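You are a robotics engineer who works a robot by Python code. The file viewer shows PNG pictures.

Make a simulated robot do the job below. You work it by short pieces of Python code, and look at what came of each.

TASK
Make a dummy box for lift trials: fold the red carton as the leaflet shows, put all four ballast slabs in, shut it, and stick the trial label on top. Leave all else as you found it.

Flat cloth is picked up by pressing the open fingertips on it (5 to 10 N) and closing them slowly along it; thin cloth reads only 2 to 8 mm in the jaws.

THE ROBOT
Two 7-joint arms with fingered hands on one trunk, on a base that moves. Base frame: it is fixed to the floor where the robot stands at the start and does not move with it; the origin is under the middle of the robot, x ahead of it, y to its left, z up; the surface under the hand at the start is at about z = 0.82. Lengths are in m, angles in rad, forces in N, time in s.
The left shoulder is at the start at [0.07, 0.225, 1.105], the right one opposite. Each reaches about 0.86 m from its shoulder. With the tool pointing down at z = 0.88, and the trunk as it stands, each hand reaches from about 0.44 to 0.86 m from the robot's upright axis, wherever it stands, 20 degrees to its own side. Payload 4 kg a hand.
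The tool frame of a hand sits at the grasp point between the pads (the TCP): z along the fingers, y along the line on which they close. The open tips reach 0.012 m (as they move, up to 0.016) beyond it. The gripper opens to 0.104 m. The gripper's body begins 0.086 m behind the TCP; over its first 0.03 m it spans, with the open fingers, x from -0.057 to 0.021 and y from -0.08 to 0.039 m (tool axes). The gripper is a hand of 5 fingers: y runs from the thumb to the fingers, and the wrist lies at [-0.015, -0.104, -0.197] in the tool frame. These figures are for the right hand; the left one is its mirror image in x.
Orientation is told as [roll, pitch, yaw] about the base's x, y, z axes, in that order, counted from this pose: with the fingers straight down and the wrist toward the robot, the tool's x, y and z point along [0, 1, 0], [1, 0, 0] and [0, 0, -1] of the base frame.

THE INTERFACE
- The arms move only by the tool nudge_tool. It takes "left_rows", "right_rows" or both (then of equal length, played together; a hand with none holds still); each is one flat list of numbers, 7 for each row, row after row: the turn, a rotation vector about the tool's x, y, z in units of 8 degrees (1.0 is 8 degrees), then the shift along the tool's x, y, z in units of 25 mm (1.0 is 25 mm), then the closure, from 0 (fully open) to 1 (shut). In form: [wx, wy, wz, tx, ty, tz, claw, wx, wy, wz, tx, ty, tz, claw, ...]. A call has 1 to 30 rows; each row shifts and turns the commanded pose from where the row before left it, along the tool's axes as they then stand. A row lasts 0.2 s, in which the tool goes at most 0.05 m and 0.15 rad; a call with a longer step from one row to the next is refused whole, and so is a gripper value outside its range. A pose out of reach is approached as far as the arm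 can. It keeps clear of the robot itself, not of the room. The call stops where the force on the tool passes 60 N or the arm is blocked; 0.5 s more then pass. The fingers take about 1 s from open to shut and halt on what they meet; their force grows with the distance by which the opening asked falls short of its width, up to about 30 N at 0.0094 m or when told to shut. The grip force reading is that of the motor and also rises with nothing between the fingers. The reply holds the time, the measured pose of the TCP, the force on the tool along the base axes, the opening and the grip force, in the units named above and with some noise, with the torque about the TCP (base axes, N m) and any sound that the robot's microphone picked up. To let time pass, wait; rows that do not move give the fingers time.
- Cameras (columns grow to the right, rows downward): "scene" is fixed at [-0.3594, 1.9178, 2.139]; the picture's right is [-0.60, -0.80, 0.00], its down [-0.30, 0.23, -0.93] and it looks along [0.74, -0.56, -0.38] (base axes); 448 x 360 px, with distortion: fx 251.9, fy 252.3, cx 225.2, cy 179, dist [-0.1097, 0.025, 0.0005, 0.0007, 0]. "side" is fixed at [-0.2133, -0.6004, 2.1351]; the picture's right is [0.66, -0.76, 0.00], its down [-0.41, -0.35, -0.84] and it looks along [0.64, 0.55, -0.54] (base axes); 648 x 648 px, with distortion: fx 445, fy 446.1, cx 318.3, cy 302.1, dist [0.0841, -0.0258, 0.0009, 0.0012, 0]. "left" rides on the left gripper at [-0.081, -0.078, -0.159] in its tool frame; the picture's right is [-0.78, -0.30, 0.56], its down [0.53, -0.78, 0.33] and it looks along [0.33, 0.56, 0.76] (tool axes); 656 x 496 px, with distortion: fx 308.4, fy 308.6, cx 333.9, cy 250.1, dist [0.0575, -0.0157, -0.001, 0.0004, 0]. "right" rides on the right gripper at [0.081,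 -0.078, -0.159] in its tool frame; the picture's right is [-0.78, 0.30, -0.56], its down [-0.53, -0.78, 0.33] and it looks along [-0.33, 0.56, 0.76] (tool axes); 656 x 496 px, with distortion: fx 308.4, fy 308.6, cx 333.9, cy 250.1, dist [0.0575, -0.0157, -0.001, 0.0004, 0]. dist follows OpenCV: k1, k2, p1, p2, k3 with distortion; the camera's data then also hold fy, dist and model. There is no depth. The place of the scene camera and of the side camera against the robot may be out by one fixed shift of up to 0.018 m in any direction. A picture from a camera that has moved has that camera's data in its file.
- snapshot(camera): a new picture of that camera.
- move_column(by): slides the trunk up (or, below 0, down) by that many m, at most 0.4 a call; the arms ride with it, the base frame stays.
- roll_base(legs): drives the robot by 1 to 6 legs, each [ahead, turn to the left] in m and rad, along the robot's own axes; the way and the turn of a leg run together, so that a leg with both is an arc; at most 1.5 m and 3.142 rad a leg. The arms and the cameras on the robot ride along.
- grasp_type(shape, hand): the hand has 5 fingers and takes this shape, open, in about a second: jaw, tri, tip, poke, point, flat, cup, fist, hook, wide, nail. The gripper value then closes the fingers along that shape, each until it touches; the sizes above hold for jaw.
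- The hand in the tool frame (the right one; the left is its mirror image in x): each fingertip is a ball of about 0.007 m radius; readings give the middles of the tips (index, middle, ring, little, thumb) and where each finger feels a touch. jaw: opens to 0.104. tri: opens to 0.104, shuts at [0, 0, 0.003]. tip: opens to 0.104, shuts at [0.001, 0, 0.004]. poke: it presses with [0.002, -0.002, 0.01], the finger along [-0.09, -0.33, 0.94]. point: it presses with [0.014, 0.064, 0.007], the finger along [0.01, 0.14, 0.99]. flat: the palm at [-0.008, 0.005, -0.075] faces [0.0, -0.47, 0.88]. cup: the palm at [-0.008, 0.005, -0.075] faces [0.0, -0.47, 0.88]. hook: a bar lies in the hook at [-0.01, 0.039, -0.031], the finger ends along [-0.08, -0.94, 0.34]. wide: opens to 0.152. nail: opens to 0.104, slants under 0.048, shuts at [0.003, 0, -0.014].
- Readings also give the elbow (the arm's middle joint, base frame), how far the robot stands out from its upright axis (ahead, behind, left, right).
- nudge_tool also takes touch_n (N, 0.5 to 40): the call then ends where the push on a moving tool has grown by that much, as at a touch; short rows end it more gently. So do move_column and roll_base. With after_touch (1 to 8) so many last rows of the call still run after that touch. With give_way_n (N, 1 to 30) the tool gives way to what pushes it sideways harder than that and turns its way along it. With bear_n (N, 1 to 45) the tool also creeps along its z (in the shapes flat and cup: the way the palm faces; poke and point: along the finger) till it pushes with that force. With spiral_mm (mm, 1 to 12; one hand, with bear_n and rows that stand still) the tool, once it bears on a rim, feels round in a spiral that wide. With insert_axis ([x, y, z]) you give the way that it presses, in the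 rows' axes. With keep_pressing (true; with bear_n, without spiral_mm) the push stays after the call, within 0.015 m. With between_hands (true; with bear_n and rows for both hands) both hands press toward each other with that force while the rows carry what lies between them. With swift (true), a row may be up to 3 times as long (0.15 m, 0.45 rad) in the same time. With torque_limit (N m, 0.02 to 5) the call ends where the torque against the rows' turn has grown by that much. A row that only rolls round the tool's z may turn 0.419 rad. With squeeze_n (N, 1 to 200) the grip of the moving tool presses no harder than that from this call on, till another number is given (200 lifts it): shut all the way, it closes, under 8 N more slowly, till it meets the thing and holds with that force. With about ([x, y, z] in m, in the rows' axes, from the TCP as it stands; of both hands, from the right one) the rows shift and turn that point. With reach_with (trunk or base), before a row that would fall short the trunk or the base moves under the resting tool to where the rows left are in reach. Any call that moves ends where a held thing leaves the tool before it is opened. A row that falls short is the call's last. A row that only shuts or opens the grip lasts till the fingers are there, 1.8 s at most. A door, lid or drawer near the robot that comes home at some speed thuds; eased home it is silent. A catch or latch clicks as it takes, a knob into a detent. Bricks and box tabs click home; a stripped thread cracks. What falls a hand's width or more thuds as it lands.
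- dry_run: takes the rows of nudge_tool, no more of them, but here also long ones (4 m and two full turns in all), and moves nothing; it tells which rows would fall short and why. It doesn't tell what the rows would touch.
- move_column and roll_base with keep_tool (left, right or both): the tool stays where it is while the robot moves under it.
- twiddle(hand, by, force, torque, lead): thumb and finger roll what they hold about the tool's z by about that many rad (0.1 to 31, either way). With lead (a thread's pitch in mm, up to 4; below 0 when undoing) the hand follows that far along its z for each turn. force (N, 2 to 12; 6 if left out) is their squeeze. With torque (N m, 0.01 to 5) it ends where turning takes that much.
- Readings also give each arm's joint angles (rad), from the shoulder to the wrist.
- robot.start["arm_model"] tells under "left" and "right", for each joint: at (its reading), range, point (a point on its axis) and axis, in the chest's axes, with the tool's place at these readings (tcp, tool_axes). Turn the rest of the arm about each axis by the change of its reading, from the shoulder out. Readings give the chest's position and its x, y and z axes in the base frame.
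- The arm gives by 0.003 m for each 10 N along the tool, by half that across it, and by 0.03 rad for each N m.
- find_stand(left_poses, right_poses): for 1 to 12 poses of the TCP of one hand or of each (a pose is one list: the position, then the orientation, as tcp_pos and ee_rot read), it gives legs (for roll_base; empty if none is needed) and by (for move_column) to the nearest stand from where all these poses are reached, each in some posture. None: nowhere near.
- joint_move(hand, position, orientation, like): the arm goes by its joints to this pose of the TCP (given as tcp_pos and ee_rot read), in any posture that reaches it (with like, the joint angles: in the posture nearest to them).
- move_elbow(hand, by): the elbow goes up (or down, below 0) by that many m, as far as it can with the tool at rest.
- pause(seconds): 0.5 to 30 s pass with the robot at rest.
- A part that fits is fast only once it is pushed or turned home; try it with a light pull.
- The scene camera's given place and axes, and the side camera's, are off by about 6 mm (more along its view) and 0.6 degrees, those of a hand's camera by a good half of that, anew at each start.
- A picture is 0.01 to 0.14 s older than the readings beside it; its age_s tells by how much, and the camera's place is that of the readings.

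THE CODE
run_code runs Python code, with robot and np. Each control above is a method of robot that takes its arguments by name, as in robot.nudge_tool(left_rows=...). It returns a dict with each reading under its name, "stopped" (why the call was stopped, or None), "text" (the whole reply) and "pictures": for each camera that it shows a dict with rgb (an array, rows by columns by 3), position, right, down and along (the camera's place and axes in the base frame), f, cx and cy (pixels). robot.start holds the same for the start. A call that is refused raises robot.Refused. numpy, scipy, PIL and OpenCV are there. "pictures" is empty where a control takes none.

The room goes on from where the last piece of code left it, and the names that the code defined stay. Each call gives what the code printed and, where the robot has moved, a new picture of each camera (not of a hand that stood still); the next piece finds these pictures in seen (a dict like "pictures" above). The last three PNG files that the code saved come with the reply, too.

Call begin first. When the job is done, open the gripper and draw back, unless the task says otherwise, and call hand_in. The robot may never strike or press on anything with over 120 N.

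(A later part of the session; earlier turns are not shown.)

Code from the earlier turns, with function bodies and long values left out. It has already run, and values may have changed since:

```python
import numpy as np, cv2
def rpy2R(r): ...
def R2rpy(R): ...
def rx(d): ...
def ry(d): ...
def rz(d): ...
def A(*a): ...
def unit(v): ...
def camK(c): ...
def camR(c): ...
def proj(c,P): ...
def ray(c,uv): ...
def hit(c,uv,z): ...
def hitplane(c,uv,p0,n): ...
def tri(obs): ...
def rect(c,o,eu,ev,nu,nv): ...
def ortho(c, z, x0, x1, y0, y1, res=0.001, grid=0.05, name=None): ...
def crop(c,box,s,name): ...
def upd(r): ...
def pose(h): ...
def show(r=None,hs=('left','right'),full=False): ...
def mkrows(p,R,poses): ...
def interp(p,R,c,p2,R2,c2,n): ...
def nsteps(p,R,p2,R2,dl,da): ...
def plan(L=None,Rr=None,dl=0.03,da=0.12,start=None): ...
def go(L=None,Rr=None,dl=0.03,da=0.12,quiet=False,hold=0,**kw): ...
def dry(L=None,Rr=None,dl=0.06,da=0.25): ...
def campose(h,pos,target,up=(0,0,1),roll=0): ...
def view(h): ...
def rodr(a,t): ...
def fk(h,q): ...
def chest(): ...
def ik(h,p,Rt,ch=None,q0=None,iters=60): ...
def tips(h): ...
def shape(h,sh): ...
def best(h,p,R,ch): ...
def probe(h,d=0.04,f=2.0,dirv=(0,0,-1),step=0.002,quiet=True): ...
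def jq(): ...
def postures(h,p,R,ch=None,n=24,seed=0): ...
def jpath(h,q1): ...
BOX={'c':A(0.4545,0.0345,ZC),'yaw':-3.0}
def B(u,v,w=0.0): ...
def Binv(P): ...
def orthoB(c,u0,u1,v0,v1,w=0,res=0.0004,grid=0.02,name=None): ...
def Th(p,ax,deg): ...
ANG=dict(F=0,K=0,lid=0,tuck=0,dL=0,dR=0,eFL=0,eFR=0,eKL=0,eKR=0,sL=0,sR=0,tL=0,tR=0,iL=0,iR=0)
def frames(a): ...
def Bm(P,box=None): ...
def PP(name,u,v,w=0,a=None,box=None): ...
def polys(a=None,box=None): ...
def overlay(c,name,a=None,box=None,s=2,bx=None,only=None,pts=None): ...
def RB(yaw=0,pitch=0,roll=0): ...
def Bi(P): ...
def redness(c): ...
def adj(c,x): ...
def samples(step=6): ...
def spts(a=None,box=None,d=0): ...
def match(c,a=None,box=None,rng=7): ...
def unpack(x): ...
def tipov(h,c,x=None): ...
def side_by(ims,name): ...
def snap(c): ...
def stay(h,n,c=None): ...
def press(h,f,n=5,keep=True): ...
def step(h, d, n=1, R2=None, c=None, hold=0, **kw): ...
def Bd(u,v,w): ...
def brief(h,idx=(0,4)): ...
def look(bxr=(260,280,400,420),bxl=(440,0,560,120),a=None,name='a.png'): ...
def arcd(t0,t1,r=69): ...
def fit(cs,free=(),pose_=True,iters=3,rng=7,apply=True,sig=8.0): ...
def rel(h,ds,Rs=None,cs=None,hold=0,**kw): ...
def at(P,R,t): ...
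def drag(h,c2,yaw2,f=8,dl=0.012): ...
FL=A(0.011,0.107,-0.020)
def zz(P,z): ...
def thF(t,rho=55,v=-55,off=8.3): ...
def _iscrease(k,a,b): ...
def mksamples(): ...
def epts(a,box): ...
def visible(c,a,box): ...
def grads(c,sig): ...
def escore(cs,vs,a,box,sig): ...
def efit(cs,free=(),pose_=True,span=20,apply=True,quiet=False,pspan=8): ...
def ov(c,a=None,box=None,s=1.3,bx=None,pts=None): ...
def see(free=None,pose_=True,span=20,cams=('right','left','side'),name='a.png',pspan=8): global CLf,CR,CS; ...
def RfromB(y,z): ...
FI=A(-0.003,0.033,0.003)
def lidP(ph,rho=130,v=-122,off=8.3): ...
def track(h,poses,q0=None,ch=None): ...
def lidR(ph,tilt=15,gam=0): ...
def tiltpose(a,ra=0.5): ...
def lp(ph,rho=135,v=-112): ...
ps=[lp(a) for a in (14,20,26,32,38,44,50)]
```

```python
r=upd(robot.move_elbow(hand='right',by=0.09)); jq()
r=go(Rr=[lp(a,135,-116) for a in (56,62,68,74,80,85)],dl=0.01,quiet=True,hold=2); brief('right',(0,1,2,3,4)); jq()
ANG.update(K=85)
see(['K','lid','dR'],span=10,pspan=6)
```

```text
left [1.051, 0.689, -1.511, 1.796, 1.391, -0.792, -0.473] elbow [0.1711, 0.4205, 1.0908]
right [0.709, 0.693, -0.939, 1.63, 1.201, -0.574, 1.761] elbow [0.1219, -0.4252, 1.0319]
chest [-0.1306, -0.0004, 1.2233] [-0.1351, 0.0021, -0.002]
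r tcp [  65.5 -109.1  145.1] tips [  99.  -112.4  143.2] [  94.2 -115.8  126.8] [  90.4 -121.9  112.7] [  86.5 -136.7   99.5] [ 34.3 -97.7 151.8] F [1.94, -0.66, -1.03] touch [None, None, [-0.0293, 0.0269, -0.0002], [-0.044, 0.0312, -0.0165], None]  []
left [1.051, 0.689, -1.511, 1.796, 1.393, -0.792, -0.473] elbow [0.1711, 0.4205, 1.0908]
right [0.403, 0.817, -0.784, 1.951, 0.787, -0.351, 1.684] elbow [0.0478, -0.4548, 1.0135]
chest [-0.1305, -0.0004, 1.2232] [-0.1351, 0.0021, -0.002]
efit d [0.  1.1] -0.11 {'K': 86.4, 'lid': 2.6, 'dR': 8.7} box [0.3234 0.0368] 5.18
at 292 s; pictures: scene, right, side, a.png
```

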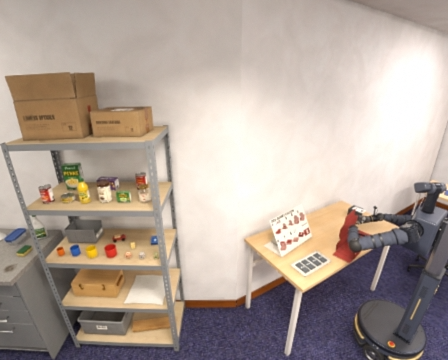

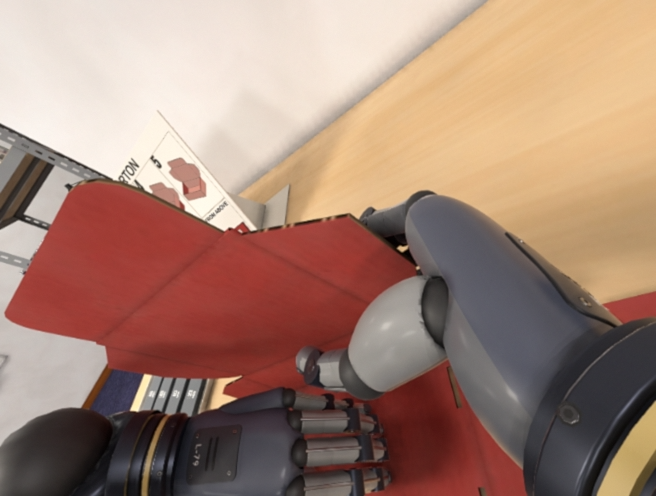

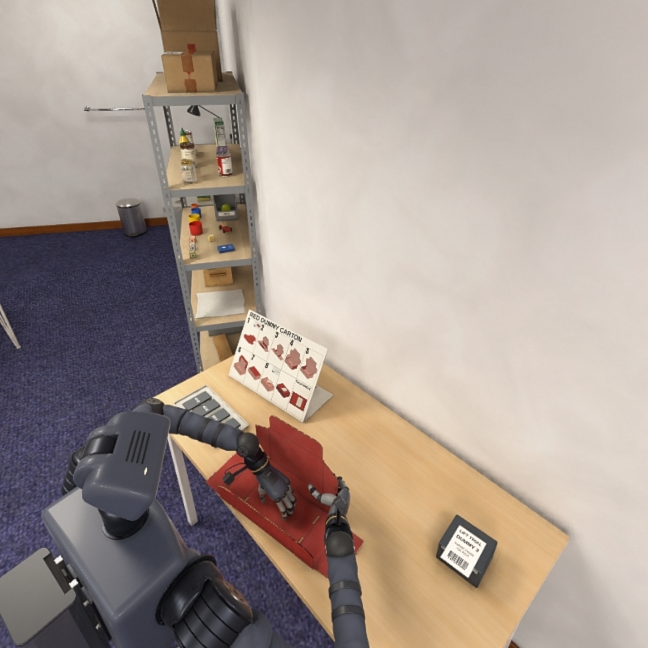

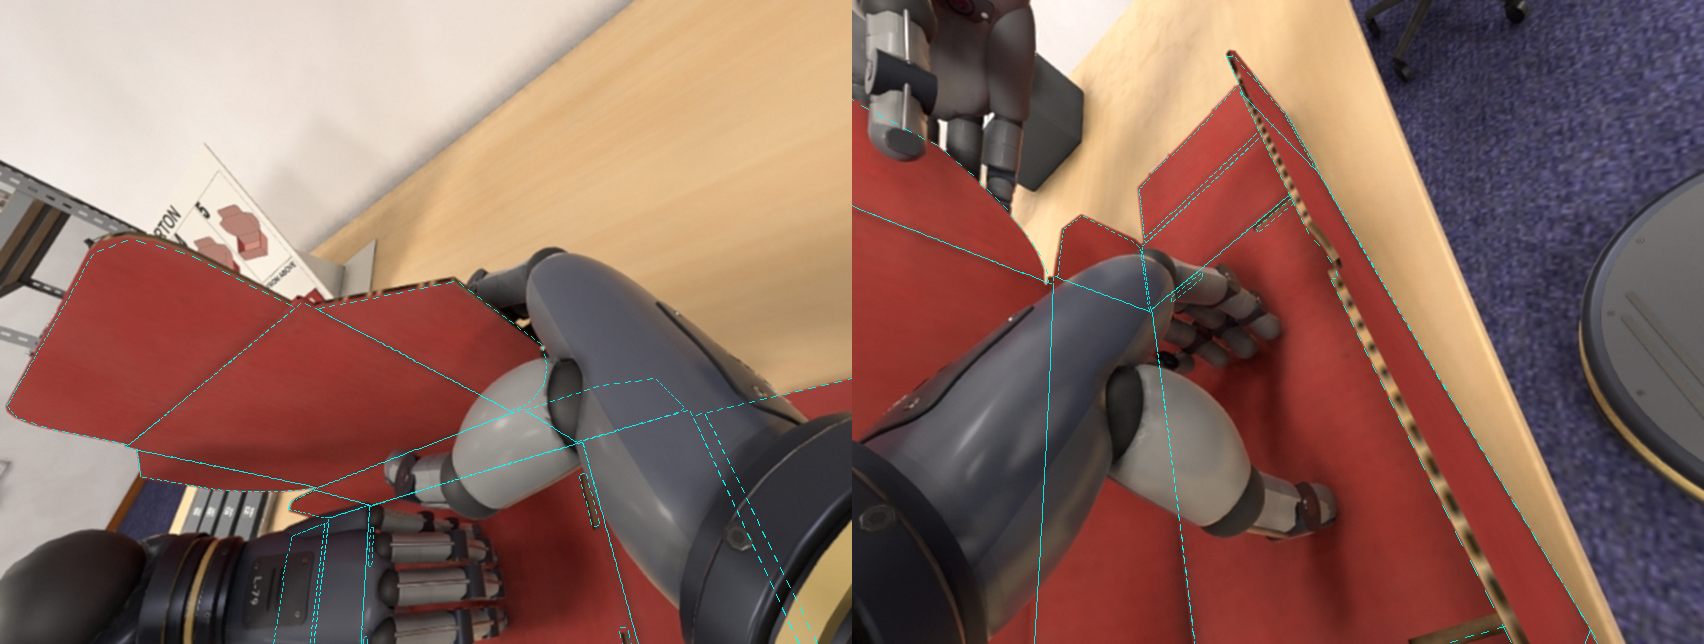

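```python
r=go(Rr=[lp(a,135,-116) for a in (78,70,62,54,47)],dl=0.012,quiet=True,hold=2); brief('right',(0,1,2,3,4))
r=go(L=[(pose('left')[0]+A(0,0,0.05),None),(Bm((-15,150,90)),RB(-88),0.3)],quiet=True)
ANG.update(K=52,dR=3,lid=0); see(['K','lid','dR'],span=10,pspan=6)
shape('left','flat')
RL=RB(-90,-12)
dry(L=[(at(Bm((-8,75,60)),RL,FL),RL),(at(Bm((-8,70,8)),RL,FL),RL)])
```

```text
r tcp [ 155.5 -111.2  116.5] tips [ 183.9 -115.7   98.8] [ 171.8 -116.1   86.2] [ 161.3 -119.6   74.3] [ 149.8 -130.7   64.5] [132.4 -99.7 138.3] F [0.37, -0.13, -0.04] touch None  []
efit d [-1.2 -1.9] -0.04 {'K': 48.8, 'lid': 0.0, 'dR': 4.3} box [0.3224 0.0349] 5.14
left flat [[-0.0113, 0.0915, -0.0202], [0.0107, 0.1003, -0.0141], [0.032, 0.0931, -0.0194], [0.0536, 0.0731, -0.032], [-0.0465, 0.0538, -0.0449]] 0.0958
4 rows: every row is in reach
left fingertips at the last pose, as now bent (base frame): [[0.286, 0.116, 0.826], [0.308, 0.108, 0.822], [0.329, 0.118, 0.825], [0.349, 0.142, 0.835], [0.246, 0.156, 0.843]]
at 297 s; pictures: scene, right, left, side, a.png
```

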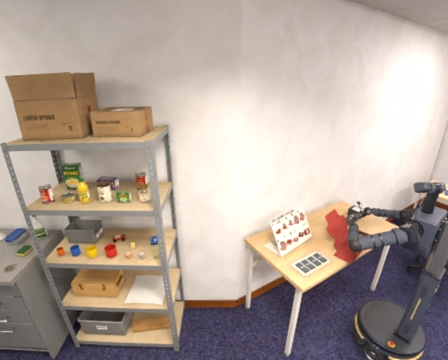

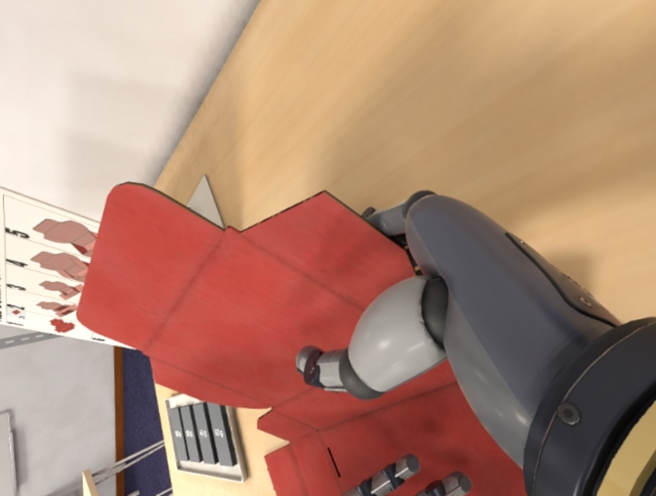

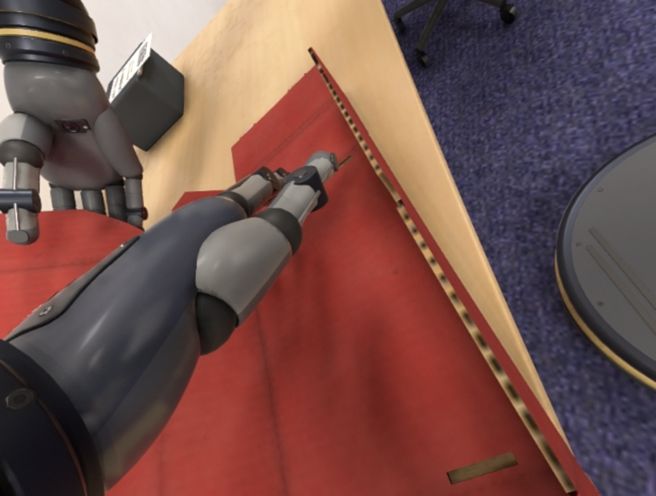

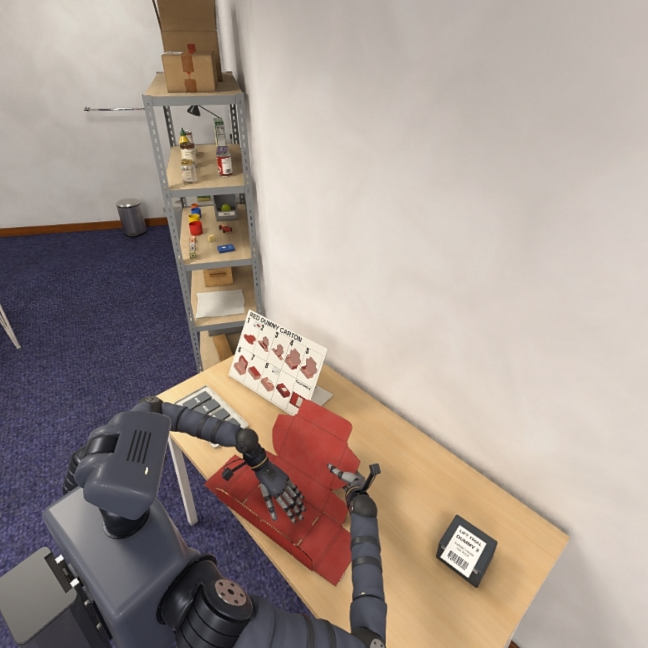

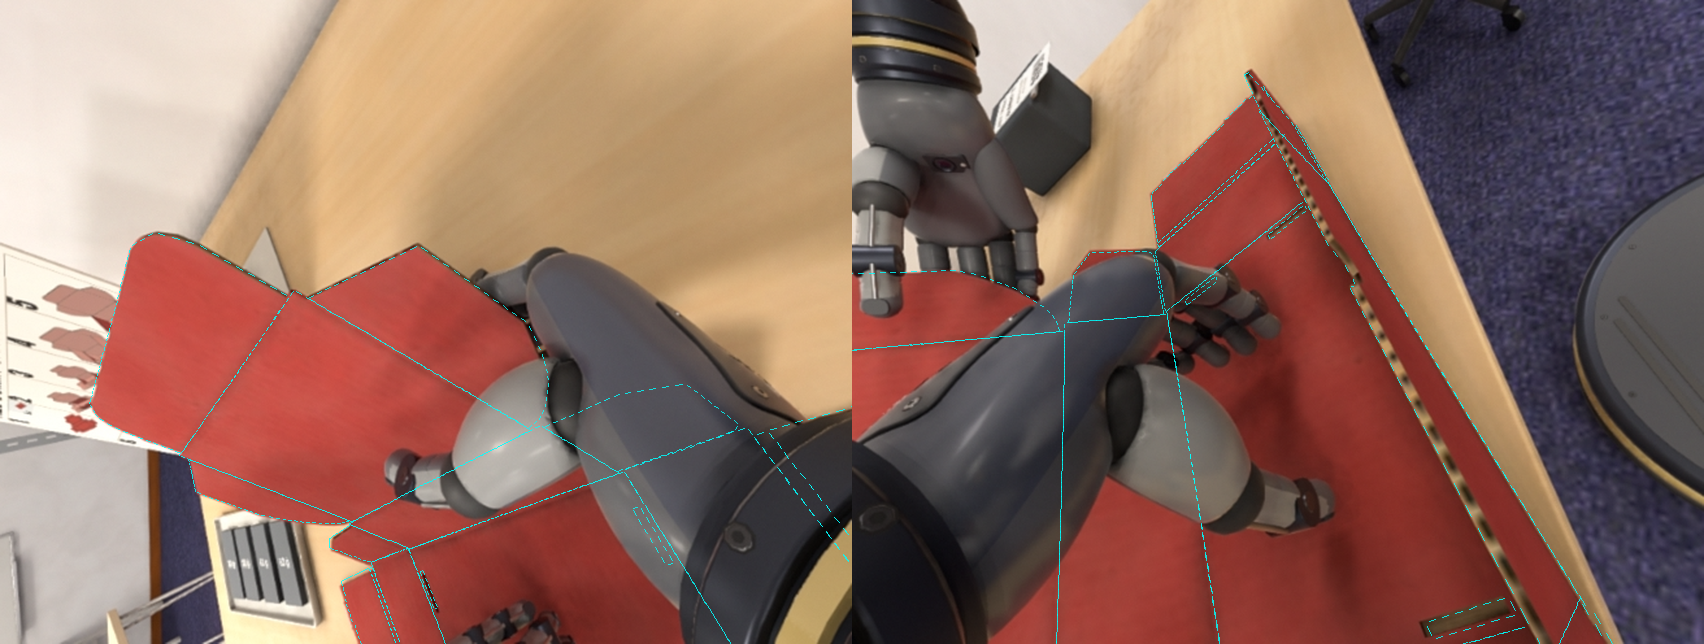

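```python
RL=RB(-90,-19)
r=go(L=[(at(Bm((0,65,60)),RL,FL),RL),(at(Bm((0,58,14)),RL,FL),RL)],quiet=True); brief('left',(0,1,2,3,4))
r=probe('left',0.02,2.0); press('left',16,8); brief('left',(0,1,2,3,4)); jq()
def lp2(ph):
    R=lidR(min(ph,105),15,np.interp(ph,[50,110],[0,-26])); return (at(lidP(ph,138,-110),R,FI),R)
dry(Rr=[lp2(a) for a in range(50,131,8)])
r=go(Rr=[lp2(a) for a in (54,62,70,78,86,94,100,105)],dl=0.012,quiet=True,hold=2); brief('right',(0,1,2,3,4)); jq()
ANG.update(K=105,dR=8,lid=2); see(['K','lid','dR'],span=10,pspan=8)
```

```text
l tcp [-10.3 151.3 -40.7] tips [-22.2  68.9  14.1] [ 0.6 57.3 11. ] [22.2 66.4 15.4] [44.8 92.7 13.8] [-51.1 113.7  22.1] F [-0.3, 0.3, 0.6] touch None  []
t=302.4 stopped: None
  left p [0.3    0.1845 0.7672] rpy [  0.7 -21.5 -85.1] F [0.2, -0.6, 15.1] T [-1.21, -0.26, -0.08] w 0.0002 g 0.0
   | left_mean force: [0.03, -0.32, 10.24]
   | left_still pressing with: 16
   | left_touch: [[-0.0114, 0.096, -0.0218], [0.0102, 0.1069, -0.0182], [0.032, 0.0975, -0.0215], -, -]
   | right_mean force: [0.15, -0.1, -0.16]
   | left joints allow a turn about the tool's z of: [2.269, -0.698]
l tcp [ -8.9 151.  -55. ] tips [-21.6  69.8   6.1] [ 0.3 58.6  5.1] [23.1 69.1  6. ] [45.9 95.3  7.6] [-49.4 115.2   9. ] F [0.03, -0.32, 10.24] touch [[-0.0114, 0.096, -0.0218], [0.0102, 0.1069, -0.0182], [0.032, 0.0975, -0.0215], None, None]  []
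left [0.574, 0.963, -1.155, 1.513, 2.264, -0.803, -1.703] elbow [0.0586, 0.4841, 1.0561]
right [0.742, 0.668, -0.949, 1.567, 1.264, -0.607, 1.733] elbow [0.1295, -0.4183, 1.0341]
chest [-0.1305, -0.0006, 1.2235] [-0.1351, 0.0021, -0.002]
11 rows: every row is in reach
right fingertips at the last pose, as now bent (base frame): [[0.324, -0.069, 0.942], [0.329, -0.076, 0.927], [0.333, -0.087, 0.915], [0.334, -0.104, 0.906], [0.264, -0.063, 0.913]]
r tcp [  17.4 -104.   128.4] tips [  47.2 -105.3  144.1] [  50.9 -113.   128.9] [  54.6 -122.8  116.5] [  55.3 -139.3  107.4] [-12.2 -93.6 115.8] F [0.9, -1.5, 0.02] touch [[0.0122, 0.0266, -0.0634], None, None, None, None]  []
left [0.572, 0.967, -1.152, 1.522, 2.264, -0.801, -1.698] elbow [0.0582, 0.4867, 1.0583]
right [0.024, 0.709, -0.574, 2.028, 0.246, -0.075, 1.435] elbow [-0.0378, -0.4319, 0.9662]
chest [-0.1303, -0.0007, 1.2235] [-0.1351, 0.0021, -0.002]
efit d [-7.3  1.1] 0.0 {'K': 102.2, 'lid': 4.5, 'dR': 16.0} box [0.315  0.0353] 5.14
at 306 s; pictures: scene, right, left, side, a.png
```

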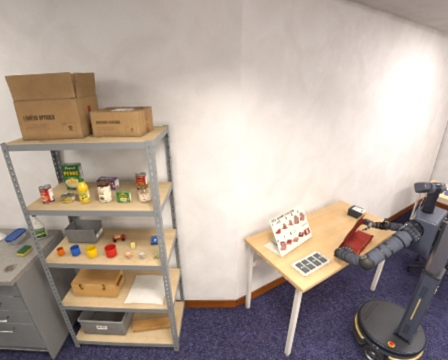

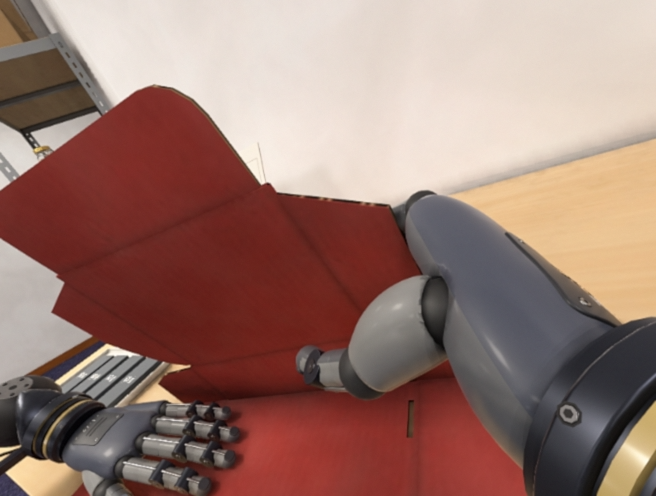

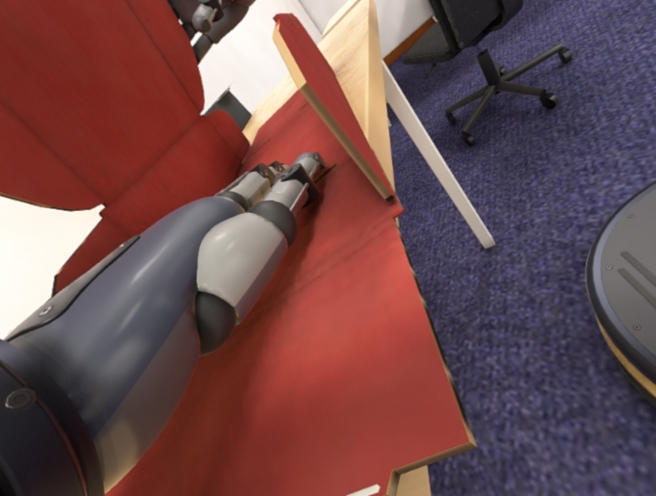

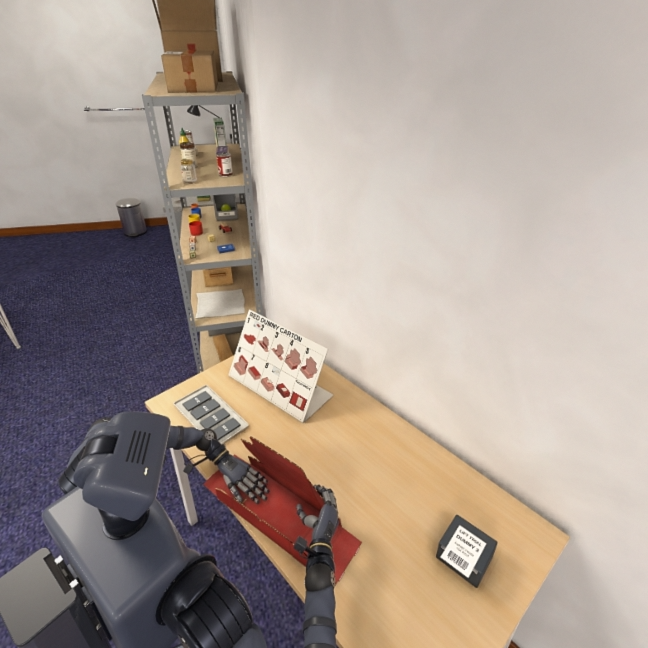

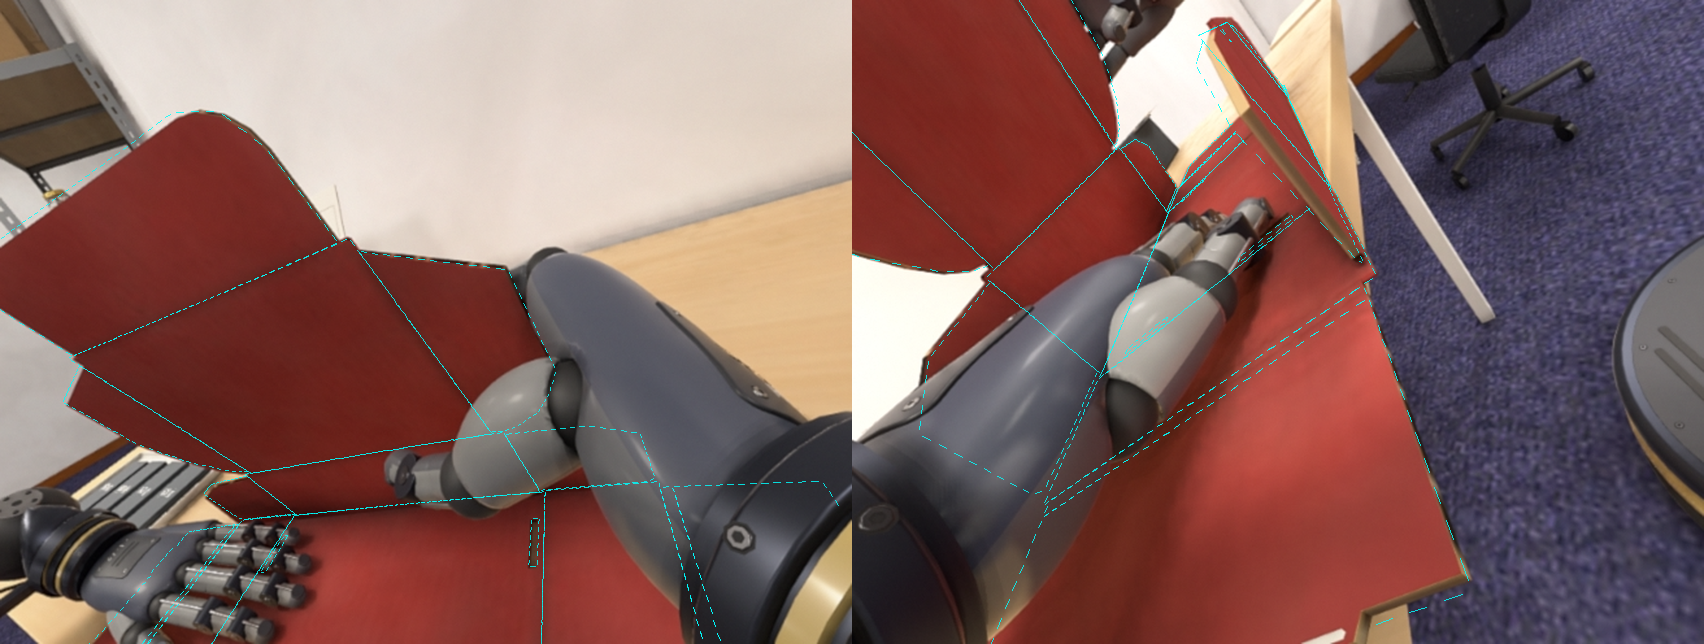

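```python
def lp3(ph):
    R=lidR(min(ph,112),20,-24); return (at(lidP(ph,136,-120),R,FI),R)
r=go(Rr=[lp3(a) for a in (106,112,118,123)],dl=0.008,quiet=True,hold=2); brief('right',(0,1,2,3,4)); brief('left',(0,3))
ANG.update(K=120,dR=10,lid=4); see(['K','lid','dR','eKL'],span=10,pspan=8)
```

```text
r tcp [ -19.6 -110.3  106.3] tips [   6.6 -114.8  125.9] [  12.6 -122.   112. ] [  18.4 -133.    99.1] [  19.2 -149.2   91.5] [-45.8 -97.4  89.4] F [1.46, 0.17, 0.87] touch [None, None, [-0.0286, 0.0291, 0.0001], [-0.0431, 0.0319, -0.0132], None]  []
l tcp [ -2.5 149.3 -52.5] tips [-16.   69.    4.6] [52.3 92.6  9.8] F [-0.07, -1.94, 16.17] touch [[-0.0119, 0.0936, -0.02], [0.0111, 0.1051, -0.0156], [0.0327, 0.0954, -0.0194], None, None]  []
efit d [-4.1  1.4] 0.17 {'K': 120.0, 'lid': 5.4, 'dR': 13.8, 'eKL': -4.0} box [0.3108 0.0364] 5.31
at 309 s; pictures: scene, right, side, a.png
```

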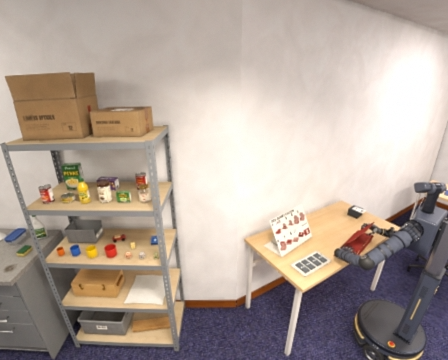

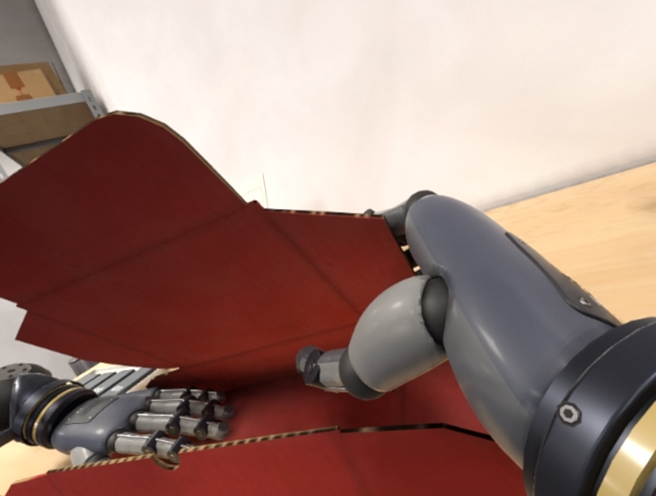

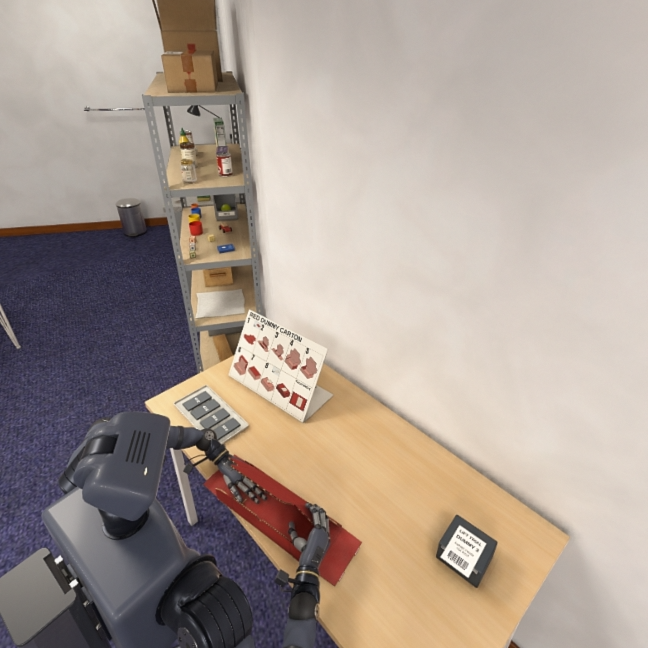

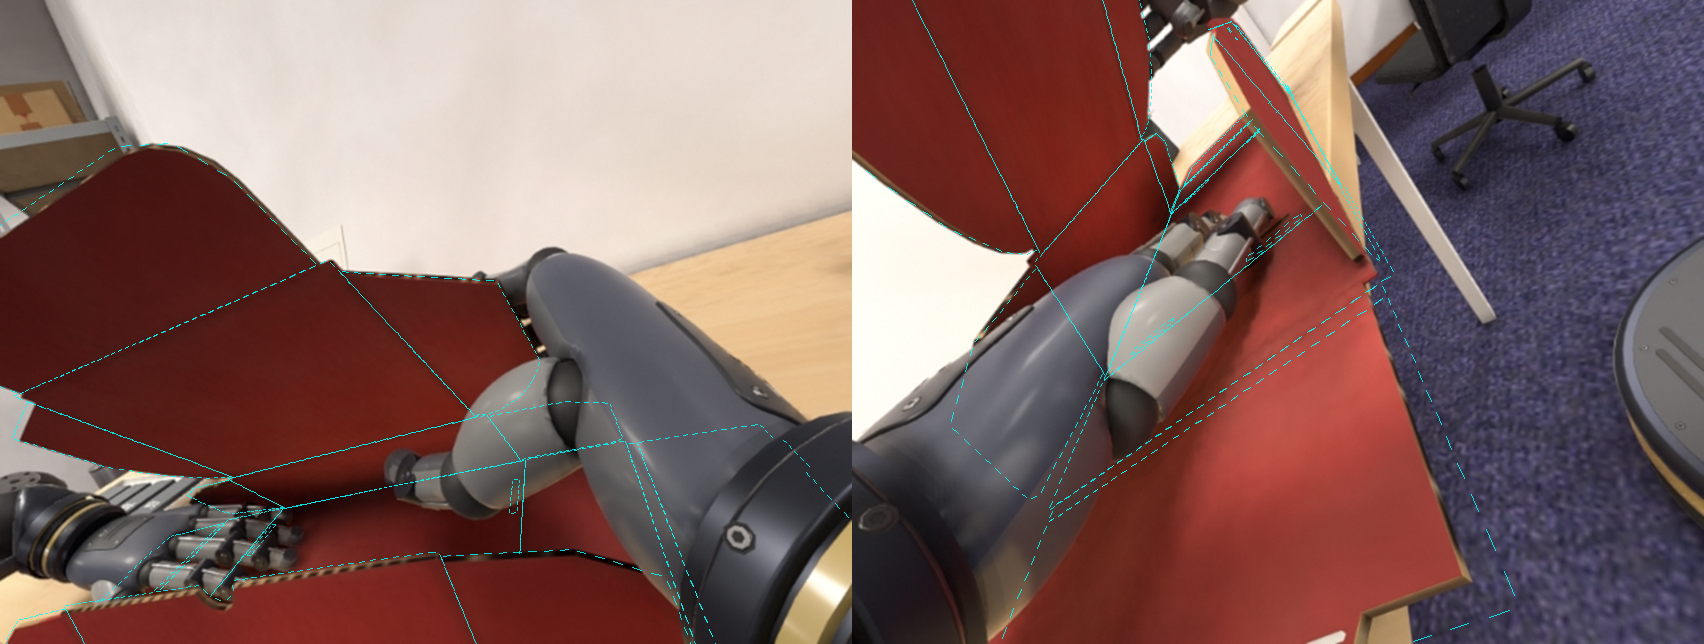

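```python
r=go(Rr=[lp3(a) for a in (124,127)],dl=0.006,quiet=True,hold=3); brief('right',(0,1,2,3,4))
r=go(Rr=[lp3(a) for a in (118,110,102,94,86,78)],dl=0.012,quiet=True,hold=2); brief('right',(0,1,2,3,4))
ANG.update(K=86,dR=6,lid=1,eKL=0); BOX['yaw']=4.3; see(['K','lid','dR','F'],span=10,pspan=8)
```

```text
r tcp [ -26.3 -110.9  101.4] tips [   1.2 -116.1  121.6] [   6.  -122.7  106.9] [  10.8 -132.8   93.9] [  12.1 -150.7   85.1] [-52.6 -97.9  84.7] F [2.09, -0.36, 0.77] touch [None, None, [-0.0294, 0.0278, 0.0009], [-0.0439, 0.0315, -0.0122], None]  []
r tcp [  81.1 -110.4  135.8] tips [ 115.1 -115.3  137.2] [ 110.9 -122.   122.4] [ 107.7 -132.1  109. ] [ 103.4 -150.3  101.1] [ 49.8 -97.5 136.6] F [0.06, 0.2, -0.39] touch None  []
efit d [2.  0.4] 0.94 {'K': 87.3, 'lid': 0.2, 'dR': 3.8, 'F': 89.8} box [0.3127 0.0369] 5.24
at 314 s; pictures: scene, right, side, a.png
```

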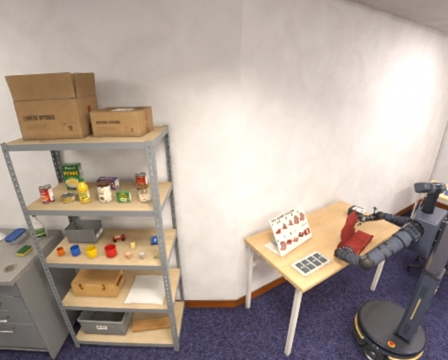

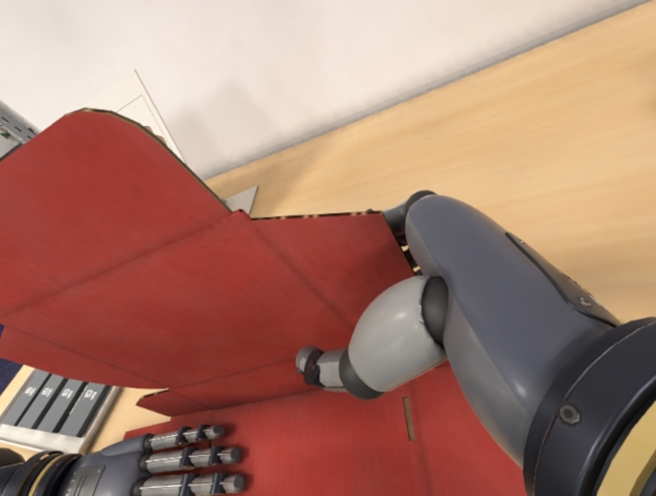

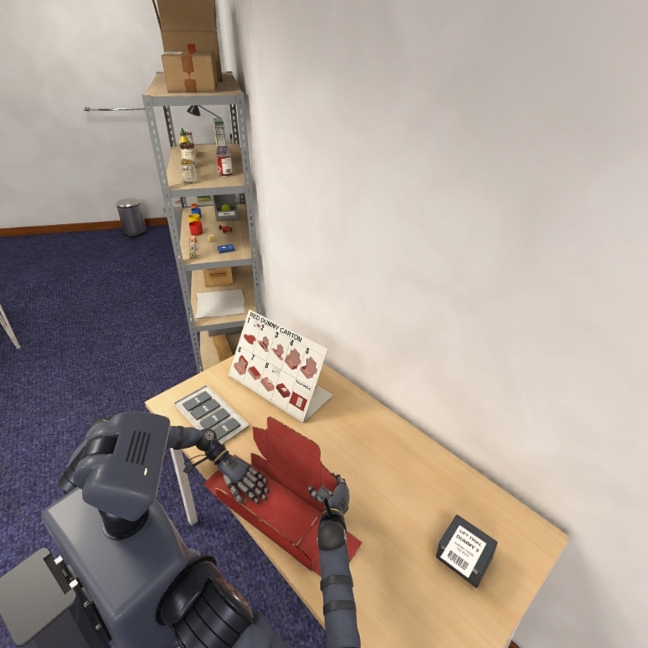

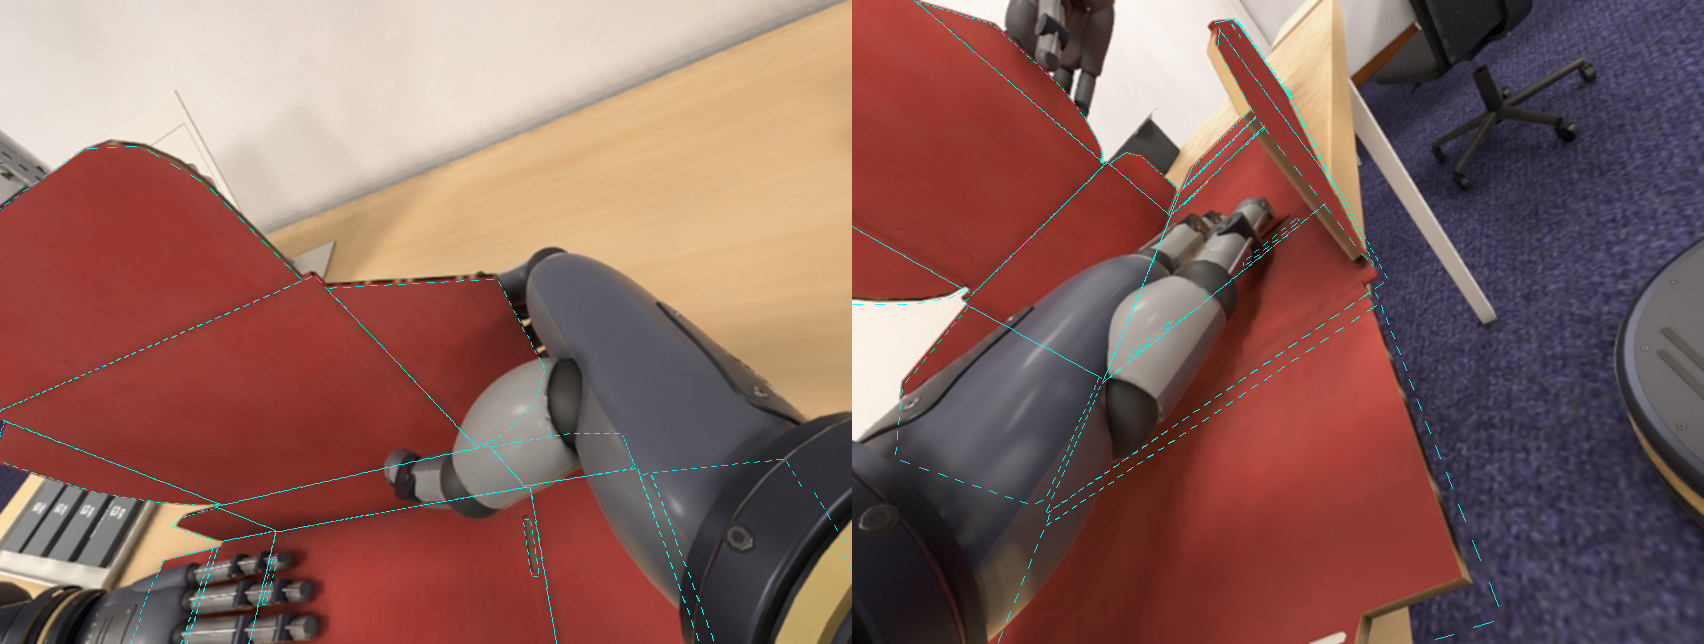

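```python
p,R=pose('right'); pl,Rl=pose('left')
r=go(Rr=[(p+Bd(0,-80,15),None),(Bm((-20,-270,150)),RB(50,-10))],L=[(pl+A(0,0,0.04),None),(at(Bm((-5,170,110)),RB(-80,-8),FL),RB(-80,-8))],quiet=True)
shape('left','jaw')
r=go(L=[(Bm((-20,250,150)),RB(-55,-5),0.5)],quiet=True); jq()
ANG['F']=93
see(['K','lid','dR','dL','F','eKL','eKR','eFL','eFR'],span=6,pspan=8)
```

```text
left jaw [[-0.0061, 0.0598, 0.0027], [0.011, 0.06, 0.0042], [0.0281, 0.0632, -0.0011], [0.0435, 0.0586, -0.0204], [-0.0088, -0.0504, 0.004]] 0.1001
left [0.791, 1.616, -1.035, 2.244, 1.686, -0.651, -0.361] elbow [-0.0527, 0.5544, 1.2319]
right [0.745, 1.356, -0.916, 2.124, 1.63, -0.735, -0.374] elbow [0.0049, -0.5421, 1.168]
chest [-0.1301, -0.0004, 1.2237] [-0.1351, 0.0021, -0.002]
efit d [ 2.5 -3.1] 0.4 {'K': 89.5, 'lid': -1.2, 'dR': 5.0, 'dL': -0.2, 'F': 88.2, 'eKL': -2.9, 'eKR': 0.9, 'eFL': -0.7, 'eFR': -0.4} box [0.3155 0.0341] 5.64
at 320 s; pictures: scene, right, left, side, a.png
```

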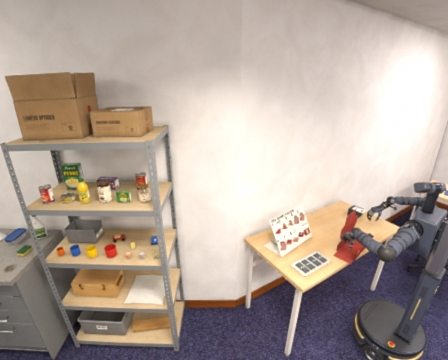

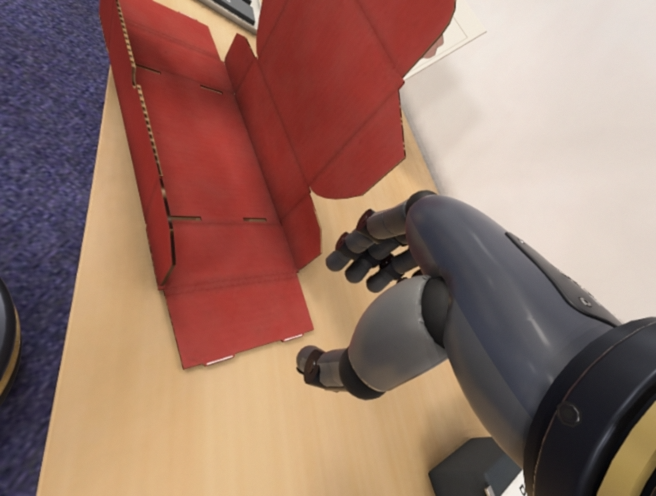

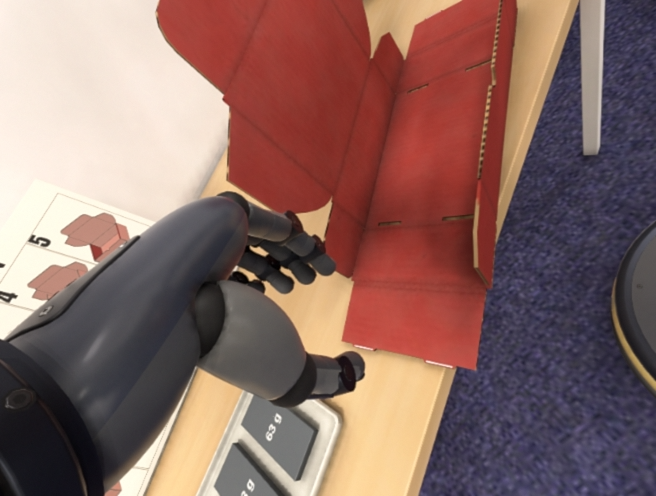

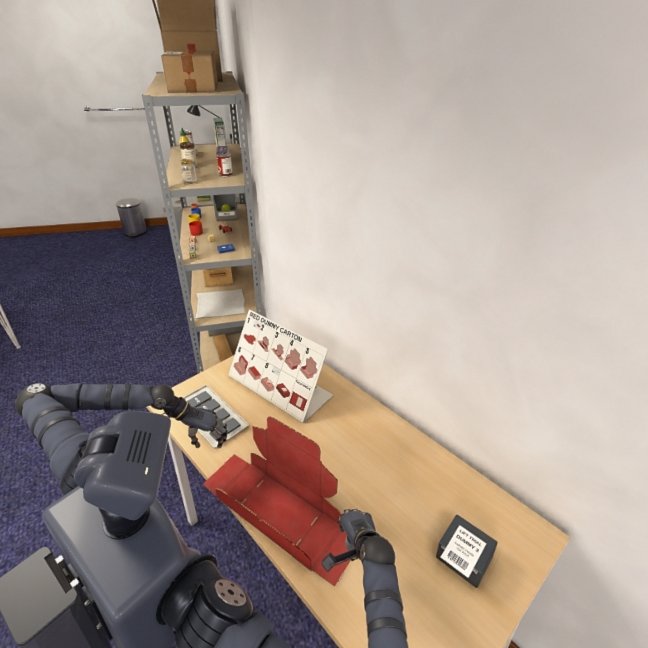

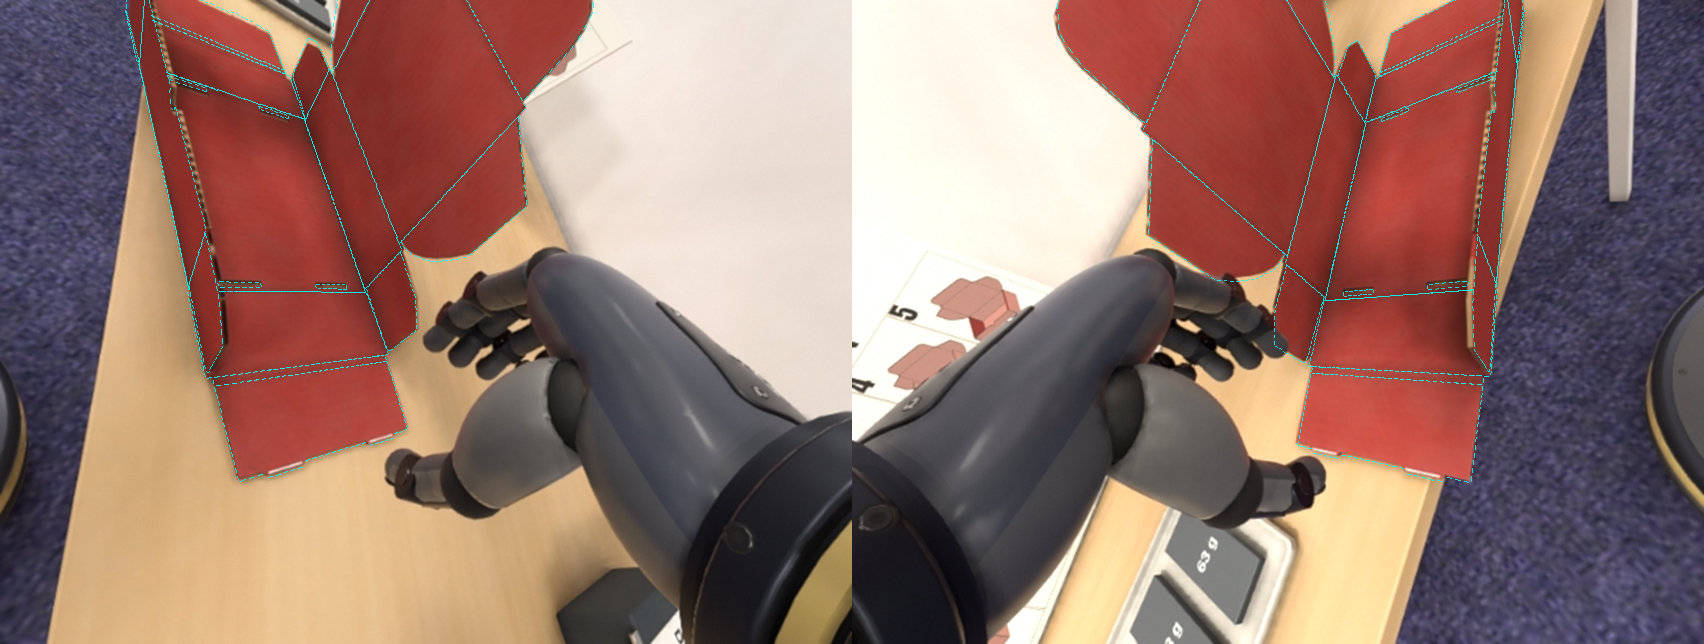

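```python
r=upd(robot.move_column(by=0.08,keep_tool='both')); r=upd(robot.roll_base(legs=[[-0.055,0]],keep_tool='both')); jq()
r=upd(robot.move_elbow(hand='left',by=-0.08)); jq()
shape('right','point')
def hold(h,u=-12,v=55,c=0.4,f=14,w0=110,yaw=88):
    g=1 if h=='left' else -1; k='L' if h=='left' else 'Rr'; R=RB(-g*yaw)
    go(**{k:[(Bm((u,g*v,w0)),R,c),(Bm((u,g*v,19)),R,c)]},quiet=True)
    probe(h,0.02,3.0); r=upd(robot.nudge_tool(**{h+'_rows':stay(h,5)},bear_n=f,keep_pressing=True)); brief(h)
r=go(L=[(Bm((-15,160,130)),RB(-88),0.4)],quiet=True)
hold('left'); jq()
ANG.update(eKL=0,eKR=0,eFL=0,eFR=0,dL=0,lid=0)
see(['K','F'],span=5,pspan=5)
```

```text
left [0.799, 1.375, -1.18, 1.986, 1.587, -0.595, -0.438] elbow [-0.0515, 0.5475, 1.2517]
right [0.735, 1.152, -1.023, 1.843, 1.611, -0.682, -0.552] elbow [-0.007, -0.5219, 1.1996]
chest [-0.1836, 0.001, 1.3029] [-0.1799, 0.0018, -0.002]
left [0.134, 1.15, -0.332, 1.984, 1.426, -0.899, -0.469] elbow [-0.0763, 0.5245, 1.1667]
right [0.733, 1.15, -1.023, 1.841, 1.611, -0.681, -0.553] elbow [-0.0055, -0.518, 1.2009]
chest [-0.1848, -0.0001, 1.3042] [-0.1799, 0.0018, -0.002]
right point [[0.0147, 0.0684, -0.0032], [-0.0096, -0.0078, -0.0529], [-0.0251, -0.0097, -0.0598], [-0.0381, -0.0109, -0.0619], [0.0197, 0.0322, -0.0269]] 0.0002
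l tcp [-11.8  52.9  13. ] tips [-16.3  14.4   9.7] [-12.9  93.2  10.3] F [-0.92, 0.42, 12.17] touch [[-0.0101, 0.0397, 0.0124], [0.0095, 0.0368, 0.0117], None, None, [-0.0041, -0.0456, 0.011]]  []
left [0.525, 0.494, -0.824, 1.489, 1.203, -1.108, -0.915] elbow [0.0478, 0.3701, 1.0519]
right [0.733, 1.15, -1.023, 1.841, 1.611, -0.679, -0.553] elbow [-0.0055, -0.5179, 1.1987]
chest [-0.1866, 0.0007, 1.3044] [-0.1799, 0.0018, -0.002]
efit d [0.  1.6] -0.2 {'K': 87.8, 'F': 88.8} box [0.3154 0.0357] 5.44
at 334 s; pictures: scene, right, left, side, a.png
```

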